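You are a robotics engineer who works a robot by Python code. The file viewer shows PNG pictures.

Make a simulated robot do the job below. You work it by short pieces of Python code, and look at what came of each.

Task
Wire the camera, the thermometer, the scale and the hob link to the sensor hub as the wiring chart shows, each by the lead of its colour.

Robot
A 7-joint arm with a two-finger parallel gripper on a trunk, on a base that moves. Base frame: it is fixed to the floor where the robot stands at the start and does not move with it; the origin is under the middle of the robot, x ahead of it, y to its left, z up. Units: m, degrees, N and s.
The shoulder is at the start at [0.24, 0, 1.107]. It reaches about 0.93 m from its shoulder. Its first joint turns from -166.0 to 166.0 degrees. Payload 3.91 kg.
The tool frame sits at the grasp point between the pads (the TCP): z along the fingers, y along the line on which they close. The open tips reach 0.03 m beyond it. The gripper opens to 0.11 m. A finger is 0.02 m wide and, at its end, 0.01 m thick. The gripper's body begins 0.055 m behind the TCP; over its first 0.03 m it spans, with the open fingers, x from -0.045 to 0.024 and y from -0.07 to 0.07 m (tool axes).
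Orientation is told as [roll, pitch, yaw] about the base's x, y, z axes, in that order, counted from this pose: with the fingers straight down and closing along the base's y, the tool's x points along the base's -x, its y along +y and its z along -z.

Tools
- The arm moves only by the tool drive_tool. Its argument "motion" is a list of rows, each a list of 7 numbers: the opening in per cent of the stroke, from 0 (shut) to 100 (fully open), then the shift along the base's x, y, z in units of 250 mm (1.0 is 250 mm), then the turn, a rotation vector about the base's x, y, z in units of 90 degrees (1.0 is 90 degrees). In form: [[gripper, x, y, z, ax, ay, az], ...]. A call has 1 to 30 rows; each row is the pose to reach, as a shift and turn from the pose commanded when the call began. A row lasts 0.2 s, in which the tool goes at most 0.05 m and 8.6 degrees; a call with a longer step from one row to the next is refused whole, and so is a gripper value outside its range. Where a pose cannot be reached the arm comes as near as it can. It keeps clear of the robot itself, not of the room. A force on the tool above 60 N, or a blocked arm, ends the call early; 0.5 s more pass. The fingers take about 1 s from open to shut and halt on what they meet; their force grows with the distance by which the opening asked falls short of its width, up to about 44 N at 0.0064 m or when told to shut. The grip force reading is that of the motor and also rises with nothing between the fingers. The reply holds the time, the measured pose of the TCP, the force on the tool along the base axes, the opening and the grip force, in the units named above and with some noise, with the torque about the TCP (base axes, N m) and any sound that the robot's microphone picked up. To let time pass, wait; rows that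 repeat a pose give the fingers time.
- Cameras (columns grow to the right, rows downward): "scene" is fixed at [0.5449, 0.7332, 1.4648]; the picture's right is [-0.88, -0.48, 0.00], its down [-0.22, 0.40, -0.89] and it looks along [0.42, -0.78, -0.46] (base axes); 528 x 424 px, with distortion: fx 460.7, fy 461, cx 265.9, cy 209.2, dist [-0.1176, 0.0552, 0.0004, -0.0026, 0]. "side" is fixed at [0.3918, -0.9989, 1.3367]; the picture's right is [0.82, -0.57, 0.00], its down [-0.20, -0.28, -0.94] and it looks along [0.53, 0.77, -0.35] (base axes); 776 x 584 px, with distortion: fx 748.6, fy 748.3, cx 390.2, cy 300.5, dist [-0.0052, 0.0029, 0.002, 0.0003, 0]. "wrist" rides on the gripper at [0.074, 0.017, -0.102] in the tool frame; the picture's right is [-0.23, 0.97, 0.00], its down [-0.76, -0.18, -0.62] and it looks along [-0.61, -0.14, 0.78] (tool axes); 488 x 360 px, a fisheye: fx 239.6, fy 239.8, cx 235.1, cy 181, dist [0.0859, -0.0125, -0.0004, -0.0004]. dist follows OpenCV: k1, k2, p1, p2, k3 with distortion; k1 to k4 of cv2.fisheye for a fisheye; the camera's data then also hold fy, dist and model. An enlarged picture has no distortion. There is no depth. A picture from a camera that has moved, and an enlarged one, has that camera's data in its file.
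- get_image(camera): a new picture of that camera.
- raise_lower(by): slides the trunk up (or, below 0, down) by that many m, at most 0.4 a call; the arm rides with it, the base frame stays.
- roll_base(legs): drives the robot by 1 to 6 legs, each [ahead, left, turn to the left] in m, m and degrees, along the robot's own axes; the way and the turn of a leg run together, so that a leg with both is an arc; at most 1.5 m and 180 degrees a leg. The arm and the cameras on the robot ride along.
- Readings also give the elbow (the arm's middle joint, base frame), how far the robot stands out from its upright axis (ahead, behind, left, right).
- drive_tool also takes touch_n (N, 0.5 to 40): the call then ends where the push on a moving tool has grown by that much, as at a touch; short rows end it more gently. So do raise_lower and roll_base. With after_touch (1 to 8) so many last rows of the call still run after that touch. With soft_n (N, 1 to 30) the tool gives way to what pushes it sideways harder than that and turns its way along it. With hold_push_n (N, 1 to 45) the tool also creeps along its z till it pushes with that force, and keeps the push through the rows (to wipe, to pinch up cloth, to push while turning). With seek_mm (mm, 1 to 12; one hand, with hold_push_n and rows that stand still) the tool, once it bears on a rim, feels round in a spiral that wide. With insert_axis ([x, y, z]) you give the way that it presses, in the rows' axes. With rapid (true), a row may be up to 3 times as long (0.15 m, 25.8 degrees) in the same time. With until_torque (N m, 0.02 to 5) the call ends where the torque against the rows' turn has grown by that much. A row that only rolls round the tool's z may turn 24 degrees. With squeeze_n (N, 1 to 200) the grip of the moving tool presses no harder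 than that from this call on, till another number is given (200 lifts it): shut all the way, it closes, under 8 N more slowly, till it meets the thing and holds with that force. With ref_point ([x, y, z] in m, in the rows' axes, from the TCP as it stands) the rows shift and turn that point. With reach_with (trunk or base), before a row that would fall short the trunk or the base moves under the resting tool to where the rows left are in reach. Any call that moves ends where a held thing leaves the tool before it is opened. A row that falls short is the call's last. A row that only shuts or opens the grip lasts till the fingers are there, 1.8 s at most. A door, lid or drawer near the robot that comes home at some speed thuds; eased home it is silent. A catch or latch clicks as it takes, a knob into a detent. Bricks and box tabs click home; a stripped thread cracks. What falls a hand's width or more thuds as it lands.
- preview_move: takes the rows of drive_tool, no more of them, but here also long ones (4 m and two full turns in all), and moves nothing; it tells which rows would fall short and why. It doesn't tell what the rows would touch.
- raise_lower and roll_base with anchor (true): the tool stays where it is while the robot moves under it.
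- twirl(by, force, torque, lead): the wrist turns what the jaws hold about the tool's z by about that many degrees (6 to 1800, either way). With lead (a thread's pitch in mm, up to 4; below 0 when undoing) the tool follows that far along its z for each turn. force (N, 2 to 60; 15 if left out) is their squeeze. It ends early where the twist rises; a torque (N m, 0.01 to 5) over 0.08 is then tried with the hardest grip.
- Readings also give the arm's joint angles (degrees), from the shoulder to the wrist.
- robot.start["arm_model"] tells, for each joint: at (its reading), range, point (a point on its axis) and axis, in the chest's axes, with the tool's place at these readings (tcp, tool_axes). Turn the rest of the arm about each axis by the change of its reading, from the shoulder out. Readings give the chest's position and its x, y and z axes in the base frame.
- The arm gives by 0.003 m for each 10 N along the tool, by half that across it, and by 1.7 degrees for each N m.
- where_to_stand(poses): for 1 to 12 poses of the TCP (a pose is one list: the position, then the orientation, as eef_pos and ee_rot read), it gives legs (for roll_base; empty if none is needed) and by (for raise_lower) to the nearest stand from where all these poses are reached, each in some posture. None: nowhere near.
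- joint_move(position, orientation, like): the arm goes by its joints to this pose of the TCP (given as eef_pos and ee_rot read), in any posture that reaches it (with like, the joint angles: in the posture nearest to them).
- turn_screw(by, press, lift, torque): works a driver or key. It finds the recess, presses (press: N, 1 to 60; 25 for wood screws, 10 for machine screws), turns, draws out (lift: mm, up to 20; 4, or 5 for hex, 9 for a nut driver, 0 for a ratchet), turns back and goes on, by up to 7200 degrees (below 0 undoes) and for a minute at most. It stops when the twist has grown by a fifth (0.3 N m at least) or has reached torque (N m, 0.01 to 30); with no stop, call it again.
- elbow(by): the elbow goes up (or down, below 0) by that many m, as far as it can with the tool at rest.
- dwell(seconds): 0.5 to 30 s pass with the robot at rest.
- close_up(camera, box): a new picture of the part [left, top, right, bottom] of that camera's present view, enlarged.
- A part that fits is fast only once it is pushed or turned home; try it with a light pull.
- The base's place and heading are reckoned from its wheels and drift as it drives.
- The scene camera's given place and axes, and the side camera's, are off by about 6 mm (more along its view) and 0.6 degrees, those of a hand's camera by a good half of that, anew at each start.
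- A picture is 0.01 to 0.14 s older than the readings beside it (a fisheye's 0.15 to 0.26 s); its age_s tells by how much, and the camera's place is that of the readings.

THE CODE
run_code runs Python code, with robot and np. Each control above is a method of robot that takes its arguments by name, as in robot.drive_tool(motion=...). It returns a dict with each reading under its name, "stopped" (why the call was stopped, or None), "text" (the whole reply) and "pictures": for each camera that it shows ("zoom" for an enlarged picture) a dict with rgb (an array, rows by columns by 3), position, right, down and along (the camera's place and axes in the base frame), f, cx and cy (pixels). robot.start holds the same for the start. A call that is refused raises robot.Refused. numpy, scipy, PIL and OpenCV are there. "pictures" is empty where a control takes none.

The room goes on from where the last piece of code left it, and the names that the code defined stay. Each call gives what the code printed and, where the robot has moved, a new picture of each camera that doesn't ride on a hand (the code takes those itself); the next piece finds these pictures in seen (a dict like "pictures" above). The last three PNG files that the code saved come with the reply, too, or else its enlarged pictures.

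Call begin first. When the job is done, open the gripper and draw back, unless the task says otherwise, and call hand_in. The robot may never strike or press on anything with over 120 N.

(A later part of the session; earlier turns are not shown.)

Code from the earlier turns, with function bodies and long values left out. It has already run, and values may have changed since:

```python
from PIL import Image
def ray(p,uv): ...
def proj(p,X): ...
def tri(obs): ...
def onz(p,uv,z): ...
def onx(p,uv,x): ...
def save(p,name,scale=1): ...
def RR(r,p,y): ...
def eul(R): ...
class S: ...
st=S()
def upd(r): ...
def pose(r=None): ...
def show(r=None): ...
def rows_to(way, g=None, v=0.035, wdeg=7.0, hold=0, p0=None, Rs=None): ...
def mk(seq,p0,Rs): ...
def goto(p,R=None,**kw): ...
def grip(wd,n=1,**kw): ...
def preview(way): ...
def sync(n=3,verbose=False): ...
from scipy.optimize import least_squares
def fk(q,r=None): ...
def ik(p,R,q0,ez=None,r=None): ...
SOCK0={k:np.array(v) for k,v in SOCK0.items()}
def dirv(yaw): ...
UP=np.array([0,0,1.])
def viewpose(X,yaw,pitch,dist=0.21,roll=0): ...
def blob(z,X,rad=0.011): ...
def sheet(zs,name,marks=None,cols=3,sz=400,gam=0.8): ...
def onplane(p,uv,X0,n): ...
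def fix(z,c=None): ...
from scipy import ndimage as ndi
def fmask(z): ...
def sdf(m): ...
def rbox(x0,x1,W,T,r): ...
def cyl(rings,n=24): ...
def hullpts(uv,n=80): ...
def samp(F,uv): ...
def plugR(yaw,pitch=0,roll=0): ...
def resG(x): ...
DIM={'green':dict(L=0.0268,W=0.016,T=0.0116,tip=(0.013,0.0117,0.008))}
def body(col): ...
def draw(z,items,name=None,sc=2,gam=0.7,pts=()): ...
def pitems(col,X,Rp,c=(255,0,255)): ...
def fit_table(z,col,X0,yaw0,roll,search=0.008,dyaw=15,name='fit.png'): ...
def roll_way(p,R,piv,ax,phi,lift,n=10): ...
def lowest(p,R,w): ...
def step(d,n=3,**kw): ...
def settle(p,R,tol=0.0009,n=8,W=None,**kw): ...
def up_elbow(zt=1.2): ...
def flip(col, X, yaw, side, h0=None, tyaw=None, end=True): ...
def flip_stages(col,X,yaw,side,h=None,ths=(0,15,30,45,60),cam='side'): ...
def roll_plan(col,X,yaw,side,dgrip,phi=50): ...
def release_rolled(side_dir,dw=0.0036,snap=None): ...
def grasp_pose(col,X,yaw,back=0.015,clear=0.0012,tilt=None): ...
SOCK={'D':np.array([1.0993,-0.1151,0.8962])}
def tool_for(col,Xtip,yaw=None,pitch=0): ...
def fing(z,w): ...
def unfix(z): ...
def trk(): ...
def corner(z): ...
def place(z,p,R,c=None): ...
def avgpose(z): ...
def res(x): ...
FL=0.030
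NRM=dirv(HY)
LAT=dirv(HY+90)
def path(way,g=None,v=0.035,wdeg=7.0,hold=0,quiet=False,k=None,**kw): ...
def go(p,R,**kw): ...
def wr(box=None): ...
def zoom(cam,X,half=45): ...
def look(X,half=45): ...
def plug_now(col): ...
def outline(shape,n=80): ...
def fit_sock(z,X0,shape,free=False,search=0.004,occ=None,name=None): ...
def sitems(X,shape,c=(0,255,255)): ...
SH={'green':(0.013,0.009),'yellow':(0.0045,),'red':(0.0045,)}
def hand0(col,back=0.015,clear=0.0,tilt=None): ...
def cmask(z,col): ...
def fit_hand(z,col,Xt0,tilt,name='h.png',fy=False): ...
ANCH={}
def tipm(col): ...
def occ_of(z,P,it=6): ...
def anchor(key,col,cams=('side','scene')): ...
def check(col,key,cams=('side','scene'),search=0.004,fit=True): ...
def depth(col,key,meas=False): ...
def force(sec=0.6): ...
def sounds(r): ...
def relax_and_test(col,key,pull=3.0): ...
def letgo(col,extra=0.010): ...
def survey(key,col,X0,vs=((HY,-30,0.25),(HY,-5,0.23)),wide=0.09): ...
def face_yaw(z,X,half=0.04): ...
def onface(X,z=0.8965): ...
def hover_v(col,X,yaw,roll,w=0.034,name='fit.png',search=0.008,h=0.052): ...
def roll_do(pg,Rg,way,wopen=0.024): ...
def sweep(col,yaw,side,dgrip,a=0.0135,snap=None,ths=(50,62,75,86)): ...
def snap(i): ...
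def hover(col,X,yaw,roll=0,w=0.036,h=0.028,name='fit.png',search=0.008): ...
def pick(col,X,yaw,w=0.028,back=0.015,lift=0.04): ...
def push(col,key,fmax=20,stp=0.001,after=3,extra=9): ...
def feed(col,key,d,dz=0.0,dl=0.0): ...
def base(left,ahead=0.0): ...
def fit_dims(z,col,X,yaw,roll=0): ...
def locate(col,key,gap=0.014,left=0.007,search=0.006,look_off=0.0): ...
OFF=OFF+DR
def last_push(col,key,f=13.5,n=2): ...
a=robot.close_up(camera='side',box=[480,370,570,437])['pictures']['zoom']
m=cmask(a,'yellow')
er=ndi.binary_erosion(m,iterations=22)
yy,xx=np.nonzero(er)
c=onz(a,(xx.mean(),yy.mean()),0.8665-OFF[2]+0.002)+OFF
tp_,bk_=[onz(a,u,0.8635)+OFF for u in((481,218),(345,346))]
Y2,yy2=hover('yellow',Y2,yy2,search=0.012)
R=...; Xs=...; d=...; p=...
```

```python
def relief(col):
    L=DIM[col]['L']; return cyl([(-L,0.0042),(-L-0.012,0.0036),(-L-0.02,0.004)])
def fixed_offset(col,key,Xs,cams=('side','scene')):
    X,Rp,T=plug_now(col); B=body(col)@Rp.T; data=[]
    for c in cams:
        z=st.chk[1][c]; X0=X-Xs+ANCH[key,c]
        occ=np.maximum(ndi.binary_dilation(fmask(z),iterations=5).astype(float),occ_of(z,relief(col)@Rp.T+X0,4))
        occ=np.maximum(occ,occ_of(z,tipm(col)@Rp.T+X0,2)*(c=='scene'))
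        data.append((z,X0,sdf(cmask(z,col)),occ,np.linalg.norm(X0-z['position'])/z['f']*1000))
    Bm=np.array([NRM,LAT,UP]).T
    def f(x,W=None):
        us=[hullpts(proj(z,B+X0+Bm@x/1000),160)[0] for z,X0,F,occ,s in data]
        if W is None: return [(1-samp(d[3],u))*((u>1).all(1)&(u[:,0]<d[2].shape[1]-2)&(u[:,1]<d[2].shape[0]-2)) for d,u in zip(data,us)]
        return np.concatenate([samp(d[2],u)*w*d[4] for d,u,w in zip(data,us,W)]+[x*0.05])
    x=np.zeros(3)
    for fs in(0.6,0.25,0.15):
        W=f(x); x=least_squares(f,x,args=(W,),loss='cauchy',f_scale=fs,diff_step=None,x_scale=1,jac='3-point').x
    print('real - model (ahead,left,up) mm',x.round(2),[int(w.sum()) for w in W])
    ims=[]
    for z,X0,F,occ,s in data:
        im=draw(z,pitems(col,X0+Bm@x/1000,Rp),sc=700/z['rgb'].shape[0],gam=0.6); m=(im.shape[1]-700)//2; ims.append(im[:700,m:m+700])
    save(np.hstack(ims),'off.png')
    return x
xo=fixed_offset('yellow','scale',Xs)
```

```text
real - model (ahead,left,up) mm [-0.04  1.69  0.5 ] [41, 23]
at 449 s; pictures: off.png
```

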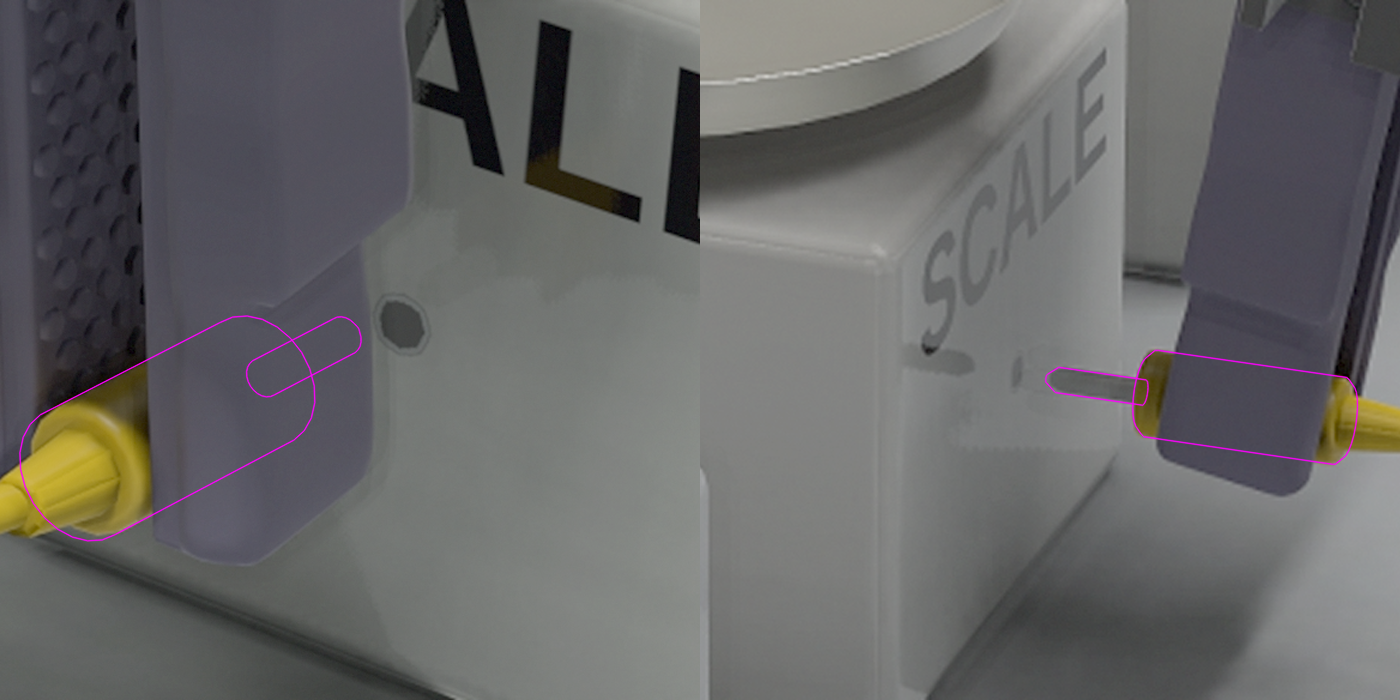

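```python
dp=feed('yellow','scale',d,dl=-0.0009,dz=-0.0003)
if dp>3.5:
    ok=push('yellow','scale')
    if ok: last_push('yellow','scale')
_=check('yellow','scale',fit=False)
```

```text
fed to 8.5 8.5 [ 0.1 -0.  -0.1] ["stopped in row 17: the force on the tool changed by as much as was asked; the commanded pose now lies on the row's line, as far along as the tool got"]
depth 9.5 8.5 F [-2.6  0.1 -0. ] []
depth 10.5 8.7 F [-5.6  2.   0.1] []
depth 11.5 10.1 F [-7.6  2.3  0. ] []
depth 12.5 10.4 F [-9.1  1.8 -0.2] []
depth 13.5 10.6 F [-10.    2.2  -0.5] []
depth 14.5 10.5 F [-11.9   2.1  -0. ] []
depth 15.5 12.4 F [-9.1  0.8 -0.4] []
depth 16.5 13.9 F [-8.9  1.6 -0.2] ['heard: snap']
depth 17.5 15.3 F [-10.1   1.8   1.1] []
depth 18.5 15.3 F [-12.9   2.8   1.8] []
depth 19.5 15.3 F [-14.9   4.7   1.3] []
socket - tip: ahead -19.5 left 0.90 up 0.30 mm (score 0)
at 465 s; pictures: scene, side, chk.png, chk2.png
```

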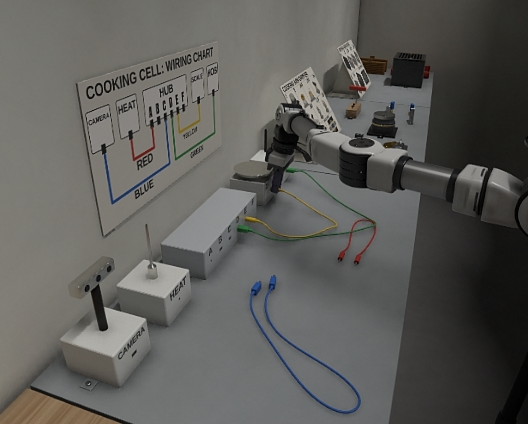

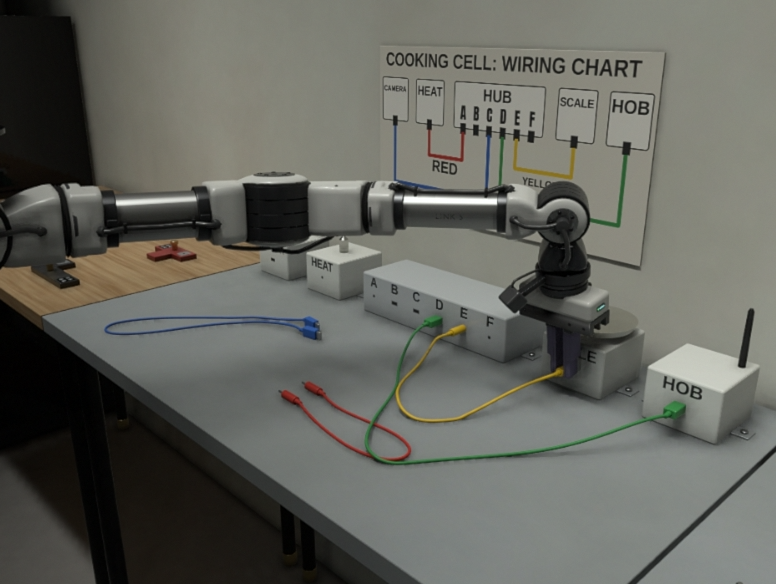

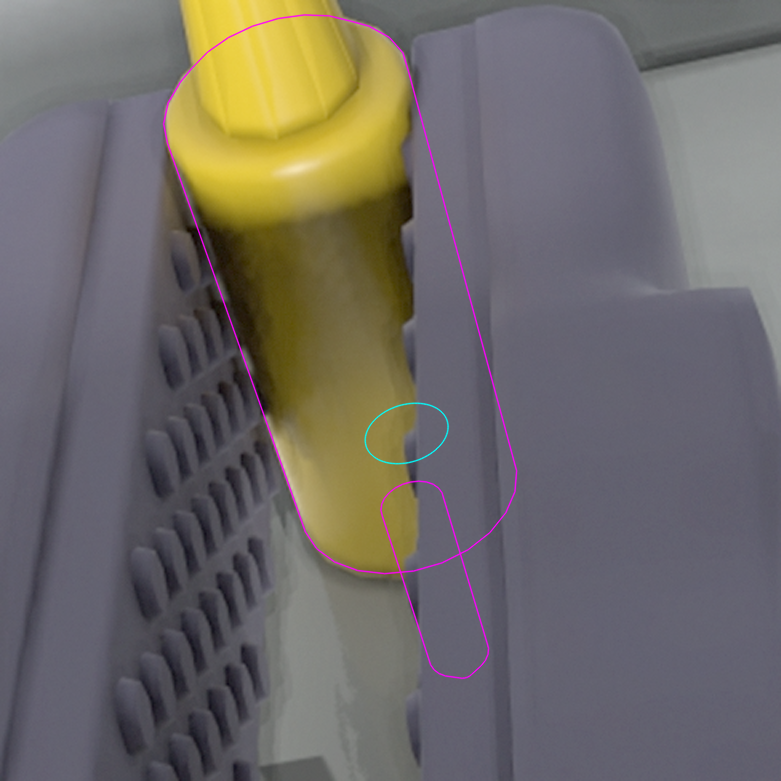

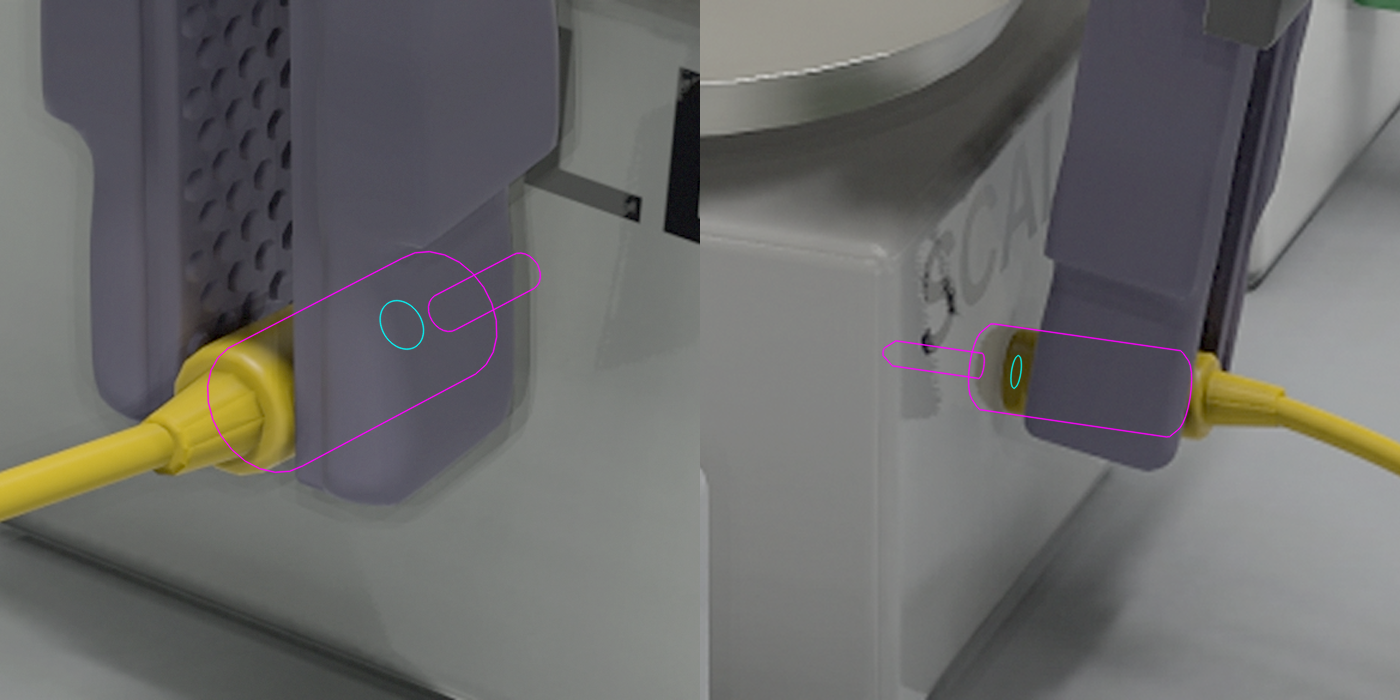

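```python
relax_and_test('yellow','scale',pull=2.5)
letgo('yellow')
upd(robot.dwell(seconds=1))
save(zoom('side',SOCK0['scale']-NRM*0.015,45),'b.png')
zb=robot.close_up(camera='side',box=[265,295,355,362])['pictures']['zoom']; save(zb,'a.png')
zc=robot.close_up(camera='scene',box=[230,262,300,318])['pictures']['zoom']; save(zc,'c.png',1.5)
```

```text
relaxed 13.6 15.0 [-0.4 -0.5 -0.1]
pull 13.0 15.0 [ 2.6 -0.1  0.1] []
reseat 15.1 [-4.3  0.5  0.2] []
ease 15.1 [-1.6 -0.3 -0.2]
open 0.0201 []
None []
at 478 s; pictures: scene, side, b.png, a.png, c.png
```

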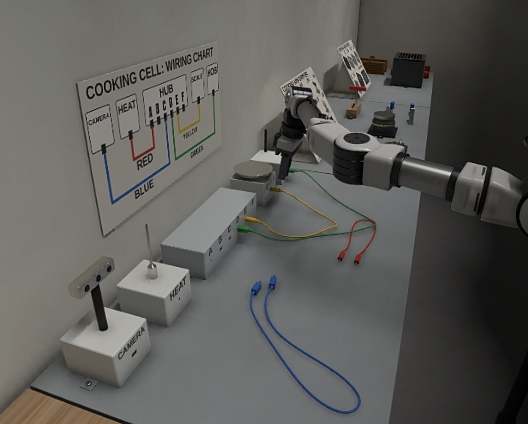

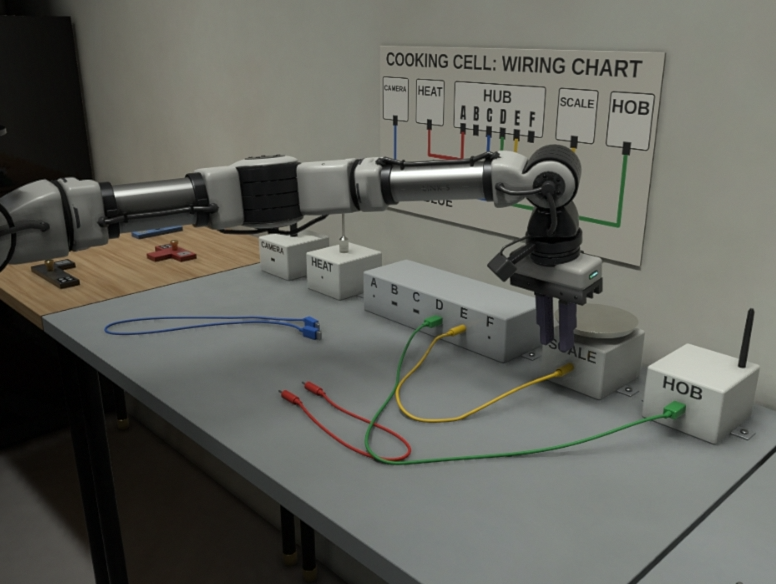

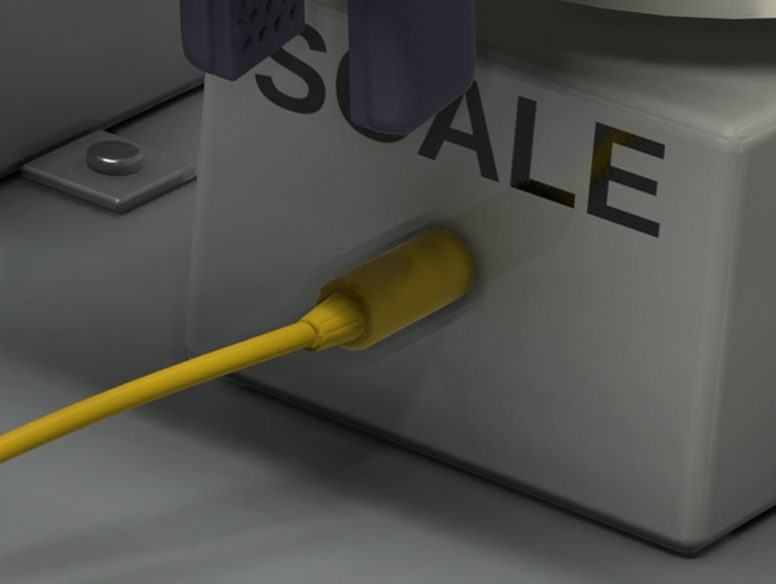

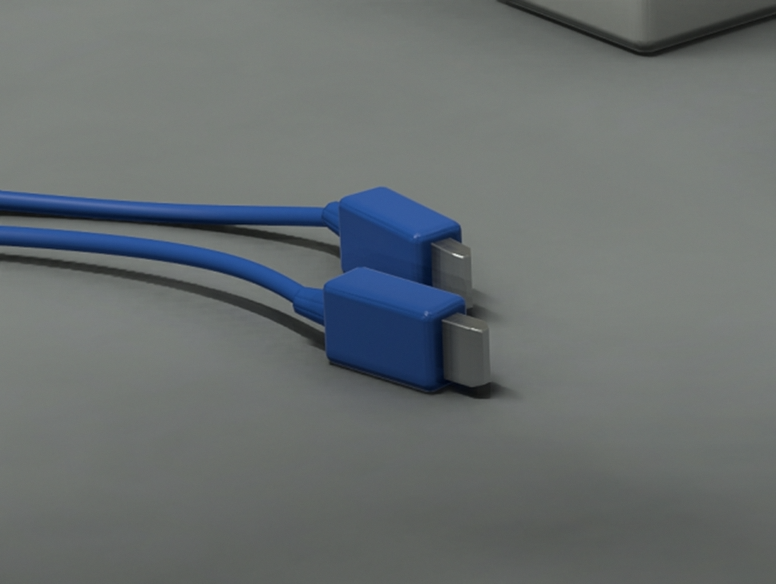

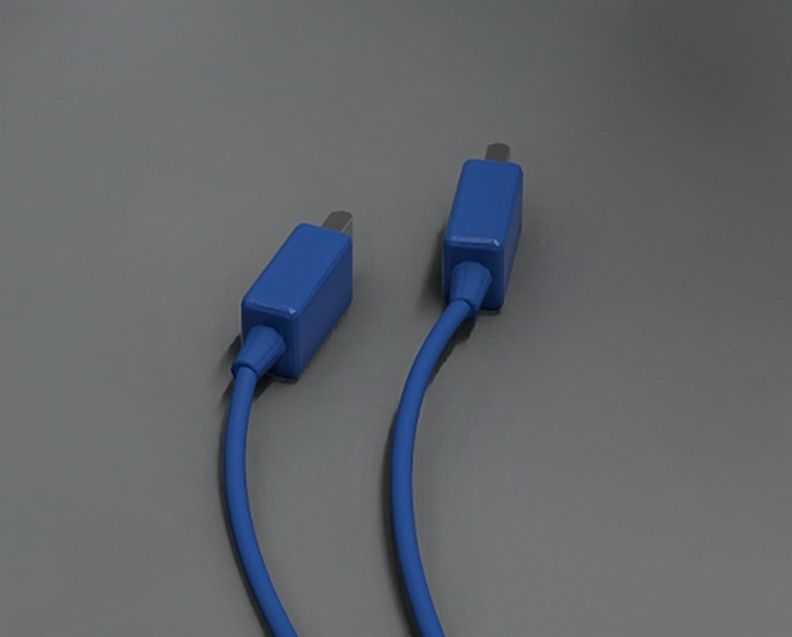

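```python
def tri2(u_sc,u_sd): return tri([(zc,np.array(u_sc)/1.5),(zb,u_sd)])[0]+OFF
b2t=tri2((498,145),(484,321)); b2b=tri2((473,243),(340,275)); b1t=tri2((342,212),(466,247)); b1b=tri2((268,309),(362,194))
yb2=np.degrees(np.arctan2(*(b2t-b2b)[[1,0]])); yb1=np.degrees(np.arctan2(*(b1t-b1b)[[1,0]]))
B2=b2b+dirv(yb2)*0.027; B1=b1b+dirv(yb1)*0.027; B2[2]=B1[2]=0.868; print(B2,yb2,B1,yb1,b2t,b1t)
DIM['blue']=dict(L=0.0275,W=0.0165,T=0.0117,tip=(0.011,0.012,0.0045),ch=0.001)
path([(st.cp-NRM*0.06+UP*0.04,st.cR),([0.96,-0.12,1.02],RR(0,0,-40)),(B2+UP*0.11,RR(0,0,yb2))],quiet=True,g=0.034/0.11*100)
up_elbow(1.2)
B2,yb2=hover_v('blue',B2,yb2,90); show()
```

```text
[0.9389 0.0005 0.868 ] -69.73941046252666 [0.9567 0.035  0.868 ] -84.04856080136507 [ 0.9417 -0.0072  0.8745] [0.9575 0.0272 0.8746]
elbow [0.6493, 0.2145, 1.1922] [-53.1, 99.0, 90.4, 104.5, -98.6, -87.7, 28.0] None
blue front [ 0.937  -0.0005  0.8682] yaw -69.9 median px 1.13
t 484.1 pos [0.9325, 0.0221, 0.9202] rot [-0.1, 0.2, -69.8] F [-0.3, 0.4, -0.3] M [0.0, 0.05, -0.02] w 0.0342 gf 0.0 
   q [-55.3, 94.8, 95.4, 105.5, -93.2, -83.7, 29.4] elb [0.6353, 0.2265, 1.1626] stop None
   >> mean force: [0.02, 0.15, 0.55]
at 484 s; pictures: scene, side, fit.png
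```

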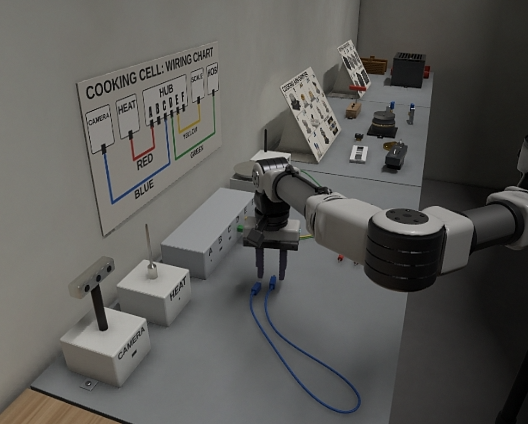

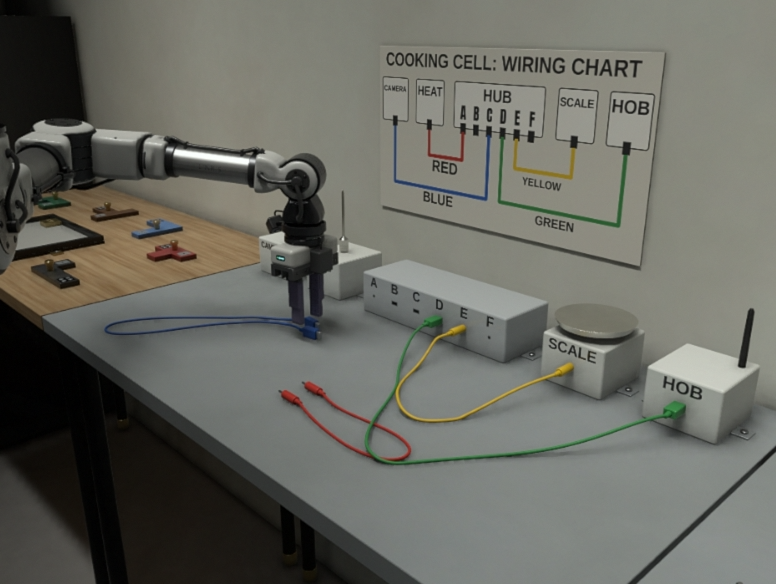

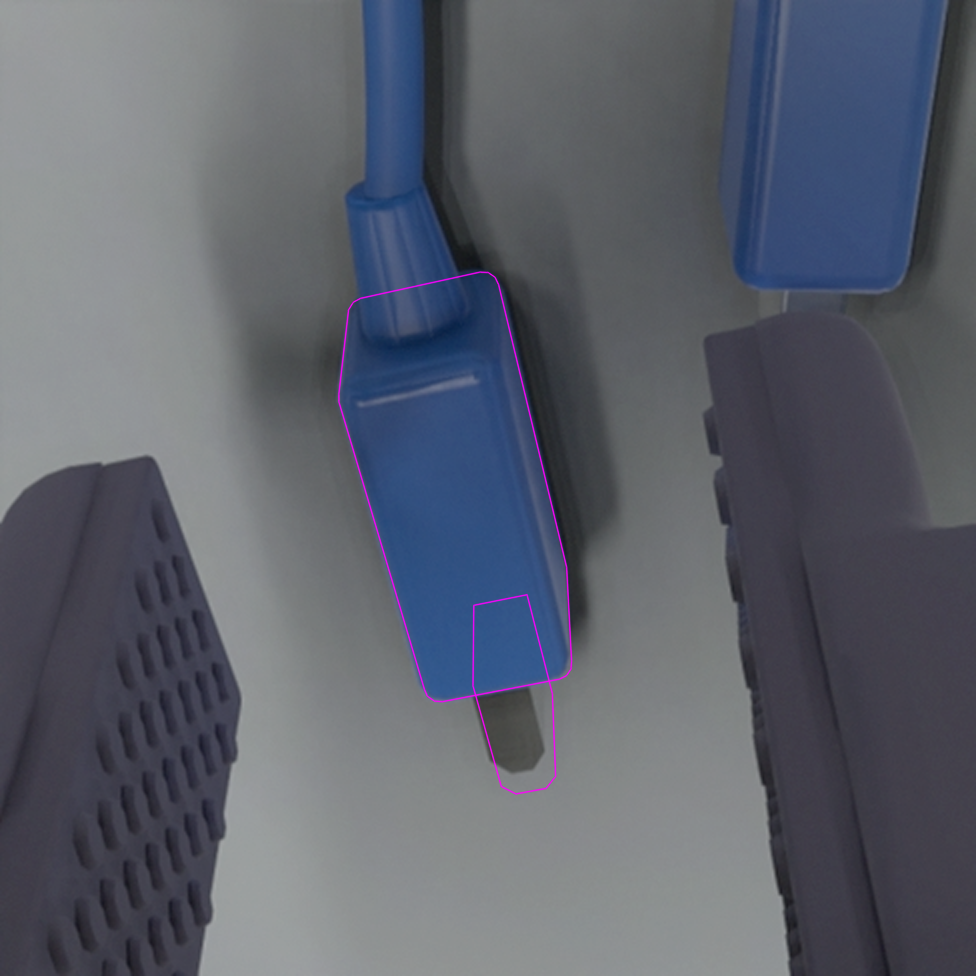

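```python
DIM['blue']['tip']=(0.009,0.012,0.0045)
pg,Rg,way=roll_plan('blue',B2,yb2,-1,0.0115)
shots=[]
def snap(i): upd(robot.dwell(seconds=0.5)); shots.append(zoom('scene',B2-OFF-dirv(yb2)*0.012+dirv(yb2-90)*0.01,28))
if roll_do(pg,Rg,way,wopen=0.020):
    sweep('blue',yb2,-1,0.0115,snap=snap)
    sheet(shots,'s.png',sz=520,gam=0.7)
```

```text
[-61.7  94.7 100.3 126.1 -62.5 -73.6   9. ] 0.0 [0.601 0.244 1.16 ] {'tip': 0.0077, 'step': 0.0235, 'body': 0.0633} wrist [ 0.834  -0.0237  1.0891]
[-61.8  96.  114.  138.5 -23.5 -76.1 -14.9] 0.0 [0.598 0.246 1.16 ] {'tip': 0.0019, 'step': 0.0106, 'body': 0.0169} wrist [ 0.7528 -0.0535  1.0269]
every row is in reach
held 0.011 15.5
touch [0.9006 0.0011 0.8921] [0.9015 0.0012 0.8921] planned [0.9004 0.0007 0.8912] True
pivot z 0.8610961807154884 finger corner z 0.8603681598111094
50 42.4 2.8 17.6
62 39.5 6.4 16.7
75 34.3 10.0 14.8
86 28.5 12.7 12.6
None [0.7, 1.3, 0.8]
at 499 s; pictures: scene, side, s.png
```

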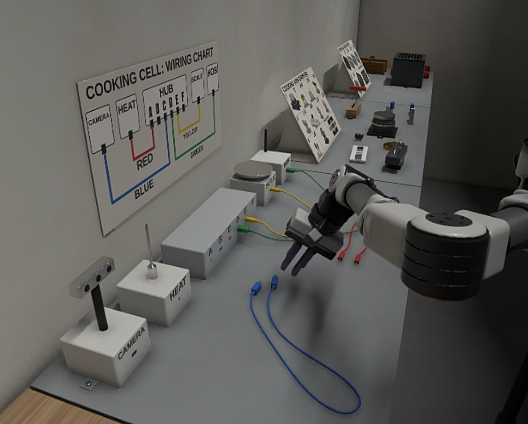

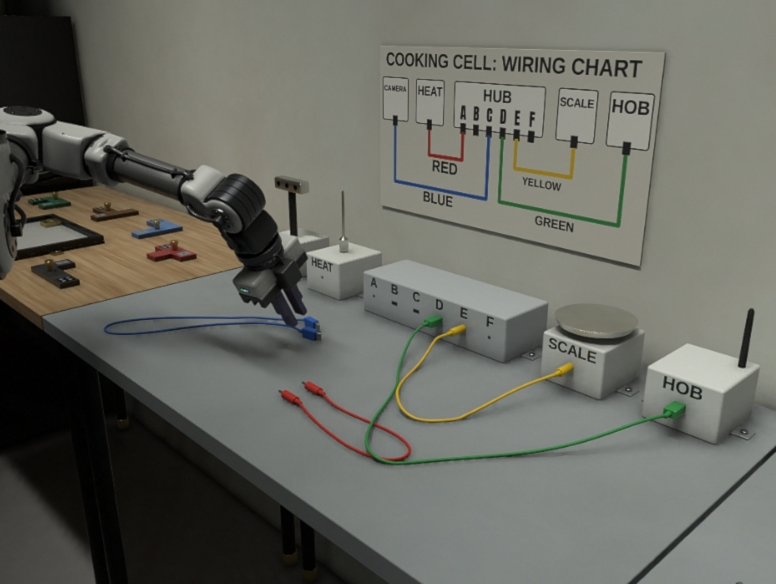

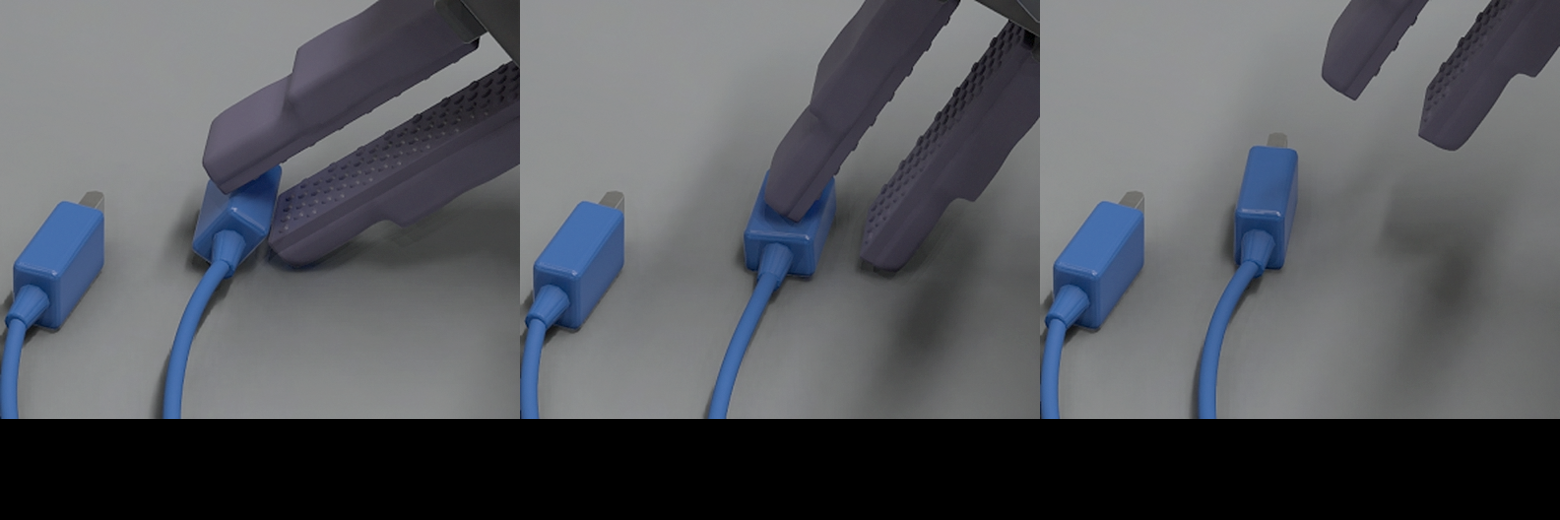

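```python
path([(st.cp+UP*0.015,st.cR),(B2-dirv(yb2)*0.022+UP*0.08,RR(0,0,yb2))],quiet=True,g=0.034/0.11*100)
B2,yb2=hover_v('blue',B2,yb2,90)
pg,Rg,_=roll_plan('blue',B2,yb2,-1,0.0115)
def held_pose(c,yaw,roll,dgrip=0.0115,col='blue'):
    # tool pose for the plug's middle at c
    R=RR(roll,0,yaw); return np.array(c)-R[:,2]*(FL+dgrip-DIM[col]['W']/2),R
Bn=np.array([0.935,-0.012,0.868]); yn=-25
pg2,Rg2,way2=roll_plan('blue',Bn,yn,-1,0.0115)
air=[held_pose([0.925,0.0,0.93],-55,10),held_pose([0.92,0.01,1.02],-35,60),held_pose([0.91,0.02,1.06],-25,105)]
q=st.last['joint angles']
for p,R in air:
    q,e,el=ik(p,R,q,1.16); print(q,e,el,lowest(p,R,0.012),fk(q)[2][5])
preview([(pg,Rg)]+air+[air[1],(way2[-1][0]+UP*0.03,way2[-1][1]),way2[-1]])
```

```text
blue front [ 0.9348 -0.0027  0.8682] yaw -68.5 median px 1.5
[-61.1  95.8  99.7 126.6 -63.6 -74.4   6.8] 0.0 [0.604 0.243 1.16 ] {'tip': 0.0077, 'step': 0.0235, 'body': 0.0633} wrist [ 0.8324 -0.0285  1.0887]
[-60.6  97.1 113.1 139.1 -25.4 -78.2 -16.7] 0.0 [0.605 0.243 1.16 ] {'tip': 0.0019, 'step': 0.0106, 'body': 0.0169} wrist [ 0.7518 -0.06    1.0269]
every row is in reach
[-46.5  95.9  99.8 118.6 -70.7 -94.  -38.3] 0.0 [0.682 0.194 1.16 ] {'tip': 0.0077, 'step': 0.0235, 'body': 0.0633} wrist [ 0.878  -0.1013  1.0892]
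[ -34.1   96.9  110.7  121.4  -55.4 -109.5  -52.9] 0.0 [0.735 0.14  1.16 ] {'tip': 0.0019, 'step': 0.0106, 'body': 0.0169} wrist [ 0.8415 -0.1793  1.0267]
every row is in reach
[-56.2  94.7  87.5 115.4 -85.4 -89.3   5.2] 0.0 [0.632 0.229 1.16 ] {'tip': 0.0692, 'step': 0.0879, 'body': 0.1448} [ 0.8908 -0.024   1.1648]
[ -43.7  106.7   95.9  131.9  -53.3 -115.   -37.4] 0.0 [0.687 0.172 1.229] {'tip': 0.146, 'step': 0.1512, 'body': 0.1435} [ 0.8017 -0.1591  1.1388]
[  -6.4  124.   147.   118.1  -59.1 -115.   -67.7] 0.0584 [ 0.76  -0.016  1.306] {'tip': 0.1825, 'step': 0.172, 'body': 0.1095} [ 0.8503 -0.1797  0.996 ]
would fall short: row 4, 5 (row 4: joint 2, 6 at its end (1 is at the shoulder); short by 0.011 m and 27.0 degrees; another posture of the arm reaches the last pose; with reach_with the robot looks for a place from which the rows are in reach)
at 502 s; pictures: scene, side, fit.png
```

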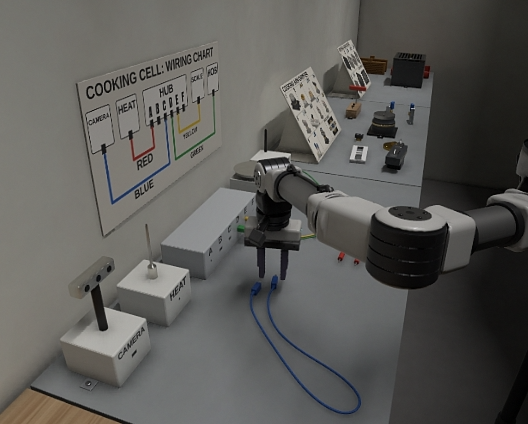

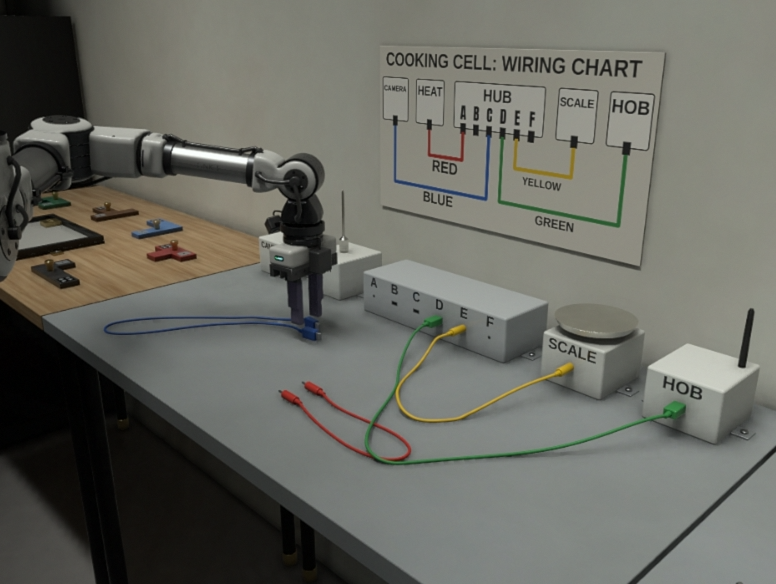

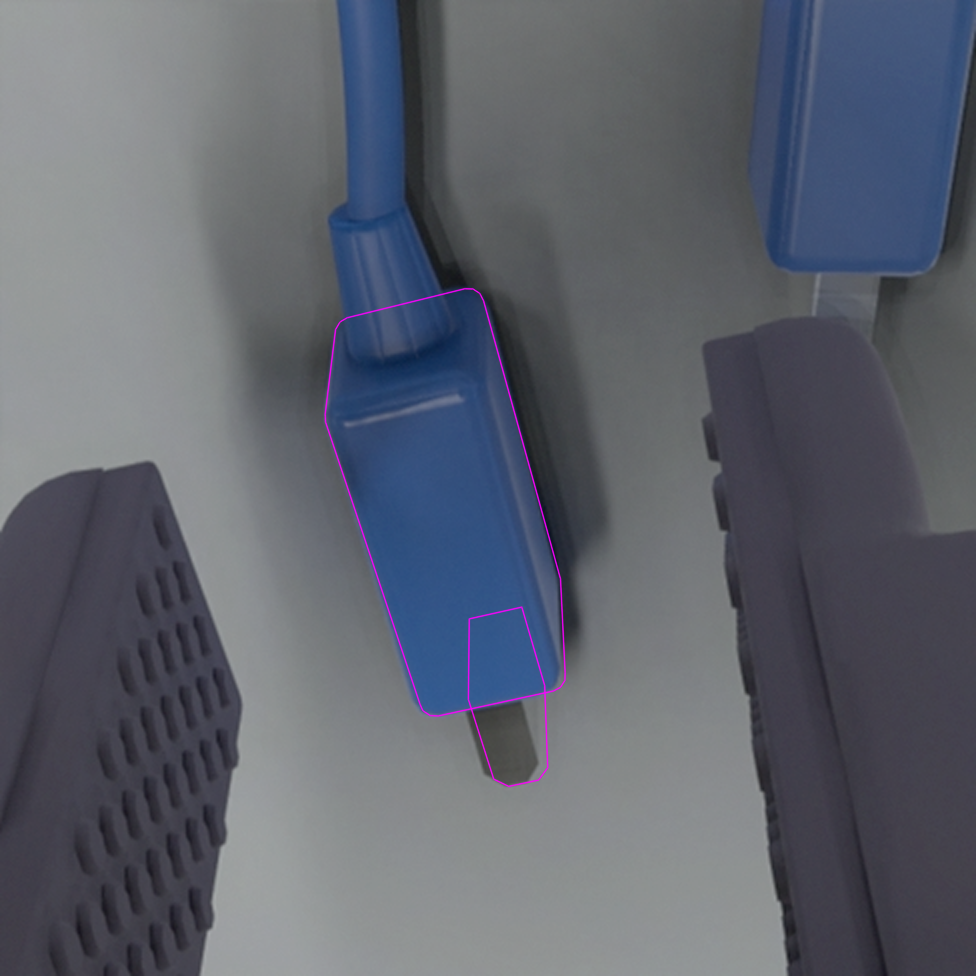

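```python
def grab_top(pg,Rg,wopen=0.020):
    path([(pg+UP*0.012,Rg)],g=wopen/0.11*100,hold=2,quiet=True)
    go(pg,Rg,v=0.006)
    grip(0.0,n=3,squeeze_n=14,quiet=True); print('held',st.last['width'],st.last['gripper_force'])
def set_rolled(way_end,via):
    r=path(via+[(way_end[0]+UP*0.025,way_end[1]),way_end],v=0.012,wdeg=5,hold=2,quiet=True)
    if r['stopped'] or 'out of reach' in r['text']: show(); return False
    r=path([(st.cp-UP*0.009,st.cR)],v=0.001,touch_n=2,quiet=True)
    print('touch',st.cp,'planned',way_end[0]-UP*0.004,bool(r['stopped']))
    return bool(r['stopped'])
shots=[]
def snap(i):
    upd(robot.dwell(seconds=20 if i==1 else 0.5)); shots.append(zoom('scene',Bn-OFF-dirv(yn)*0.012+dirv(yn-90)*0.01,40))
grab_top(pg,Rg)
via=[(pg+UP*0.03,Rg),held_pose([0.925,-0.005,0.96],-45,25),held_pose([0.922,-0.008,0.97],-30,52)]
if set_rolled(way2[-1],via):
    sweep('blue',yn,-1,0.0115,snap=snap)
    sheet(shots,'s.png',sz=520,gam=0.7)
```

```text
held 0.0109 16.9
touch [ 0.9081 -0.0367  0.891 ] planned [ 0.9082 -0.0369  0.8912] True
pivot z 0.8600270760493698 finger corner z 0.8593031586848101
50 42.6 2.8 17.6
62 39.7 6.4 16.7
75 34.4 10.0 14.8
86 28.6 12.7 12.6
None [0.4, 1.0, 0.7]
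at 539 s; pictures: scene, side, s.png
```

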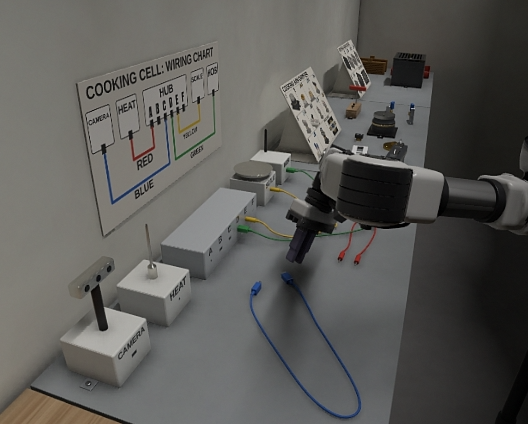

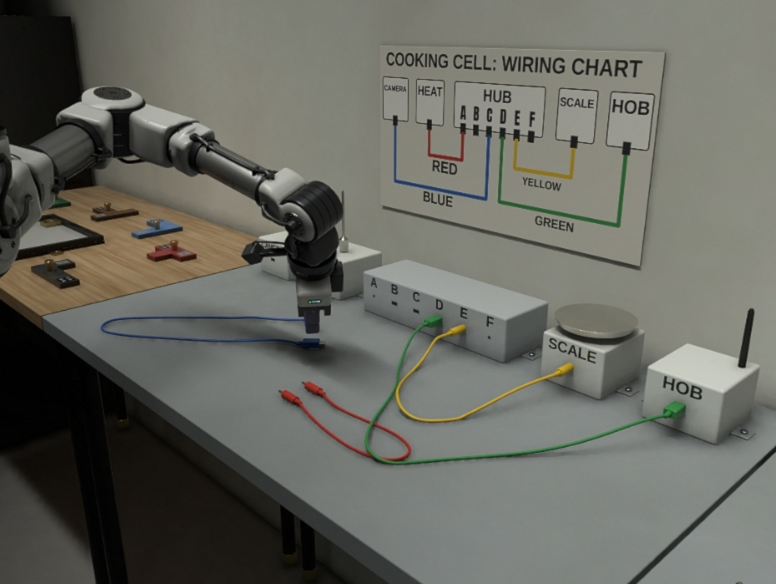

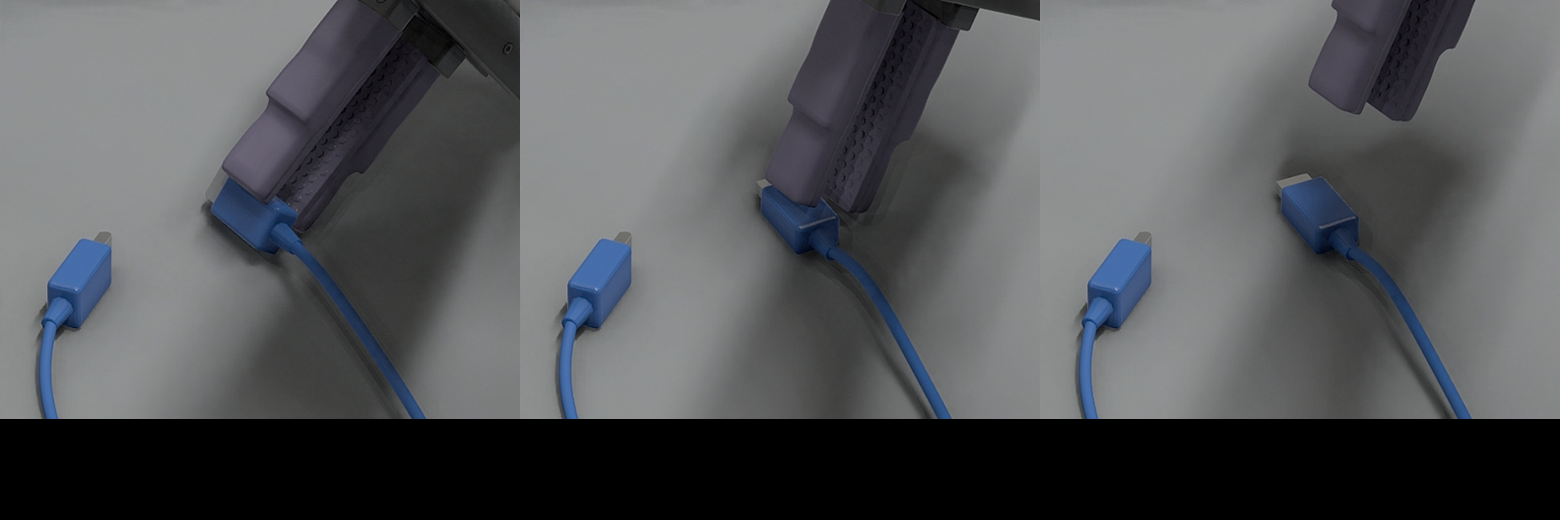

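```python
TILT=-15
SOCK['C']=SOCK['E']+LAT*0.104; SOCK['A']=SOCK['E']+LAT*0.208
B2=Bn+dirv(yn-90)*0.015; B2[2]=0.866; yb2=yn
p,R=grasp_pose('blue',B2,yb2); goto(p+UP*0.06,R,quiet=True,g=0.036/0.11*100)
B2,yb2=hover('blue',B2,yb2,search=0.01)
```

```text
blue front [ 0.9247 -0.0282  0.8659] yaw -35.2 median px 1.18
at 542 s; pictures: scene, side, fit.png
```

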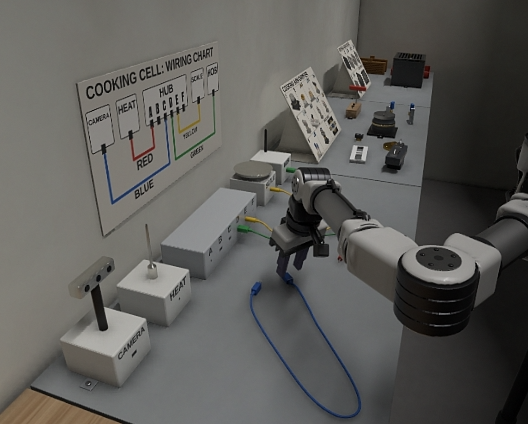

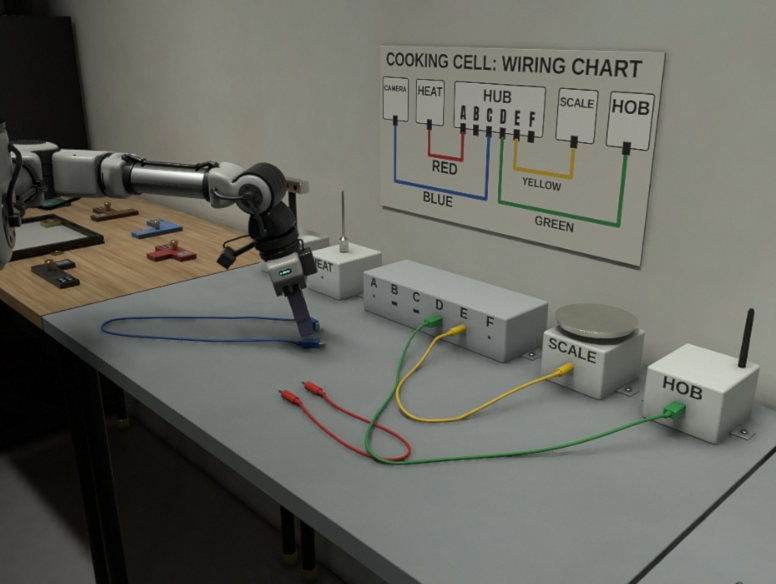

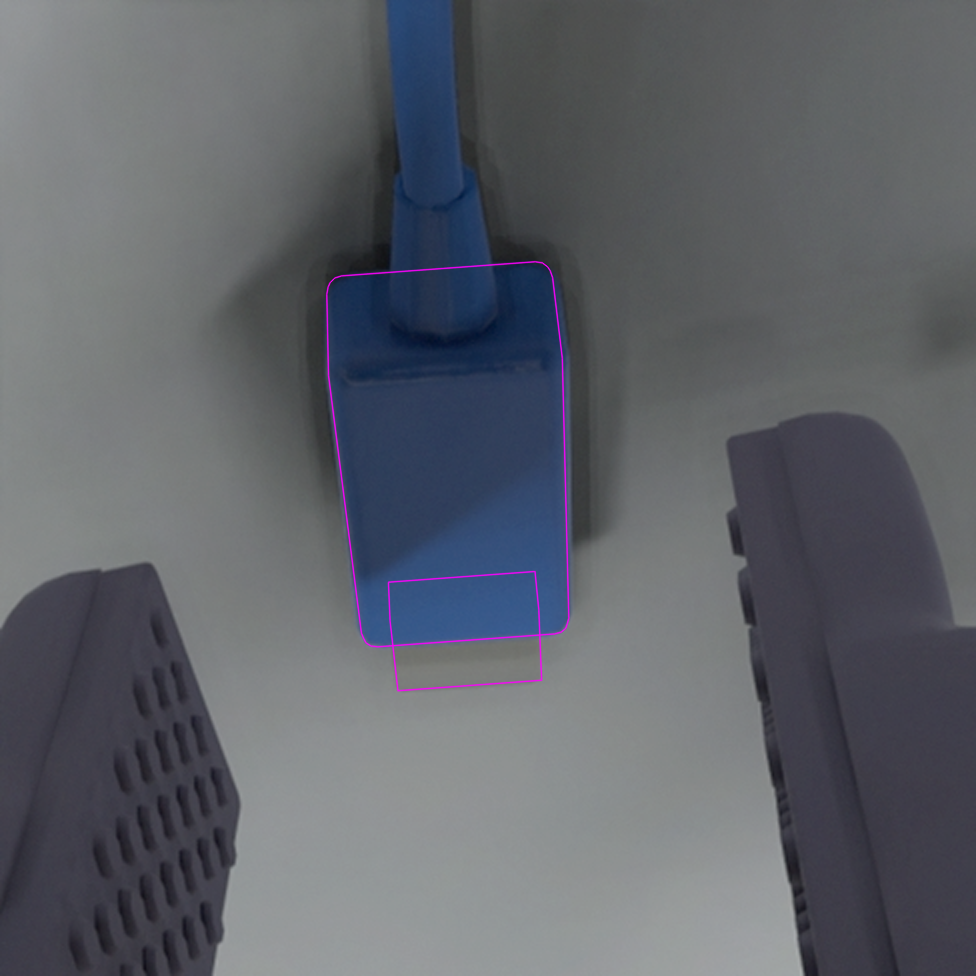

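```python
up_elbow(1.17)
if pick('blue',B2,yb2,w=0.028,back=0.0155):
    pC,RC=tool_for('blue',SOCK['C']-NRM*0.035)
    path([([0.97,-0.05,0.945],RR(0,-15,-15)),(pC,RC)],v=0.012,wdeg=4,hold=2,quiet=True)
    p,R=tool_for('blue',SOCK['C']-NRM*0.014+LAT*0.006); go(p,R,v=0.006,touch_n=3)
    z=look(SOCK['C'],28); print(fit_sock(z,SOCK['C'],SH['blue'],free=True))
    SOCK['C']=locate('blue','C',gap=0.014,left=0.006)
    p,R=tool_for('blue',SOCK['C']-NRM*0.008); go(p,R,v=0.006,touch_n=3,k=0)
    Xs,d=check('blue','C',search=0.002); xo=fixed_offset('blue','C',Xs)
```

```text
elbow [0.5857, 0.2529, 1.1385] [-64.2, 89.3, 93.4, 121.4, -81.7, -73.9, -23.9] None
touch True z 0.8927 aim 0.8916
held 0.0156 43.5
None 0.0156
in hand [-0.0168  0.      0.0311] shift [1.034 0.   ]
(array([ 1.0906, -0.0633,  0.8967]), array([-0.0016,  0.0002,  0.0001,  0.0002]), np.float64(39.63019002927305))
C moved by ahead 0.2 left -1.5 mm, score 34
socket - tip: ahead 8.0 left 0.22 up 0.73 mm (score 15)
real - model (ahead,left,up) mm [-1.31  1.69  1.59] [10, 20]
at 558 s; pictures: scene, side, chk.png, chk2.png, off.png
```

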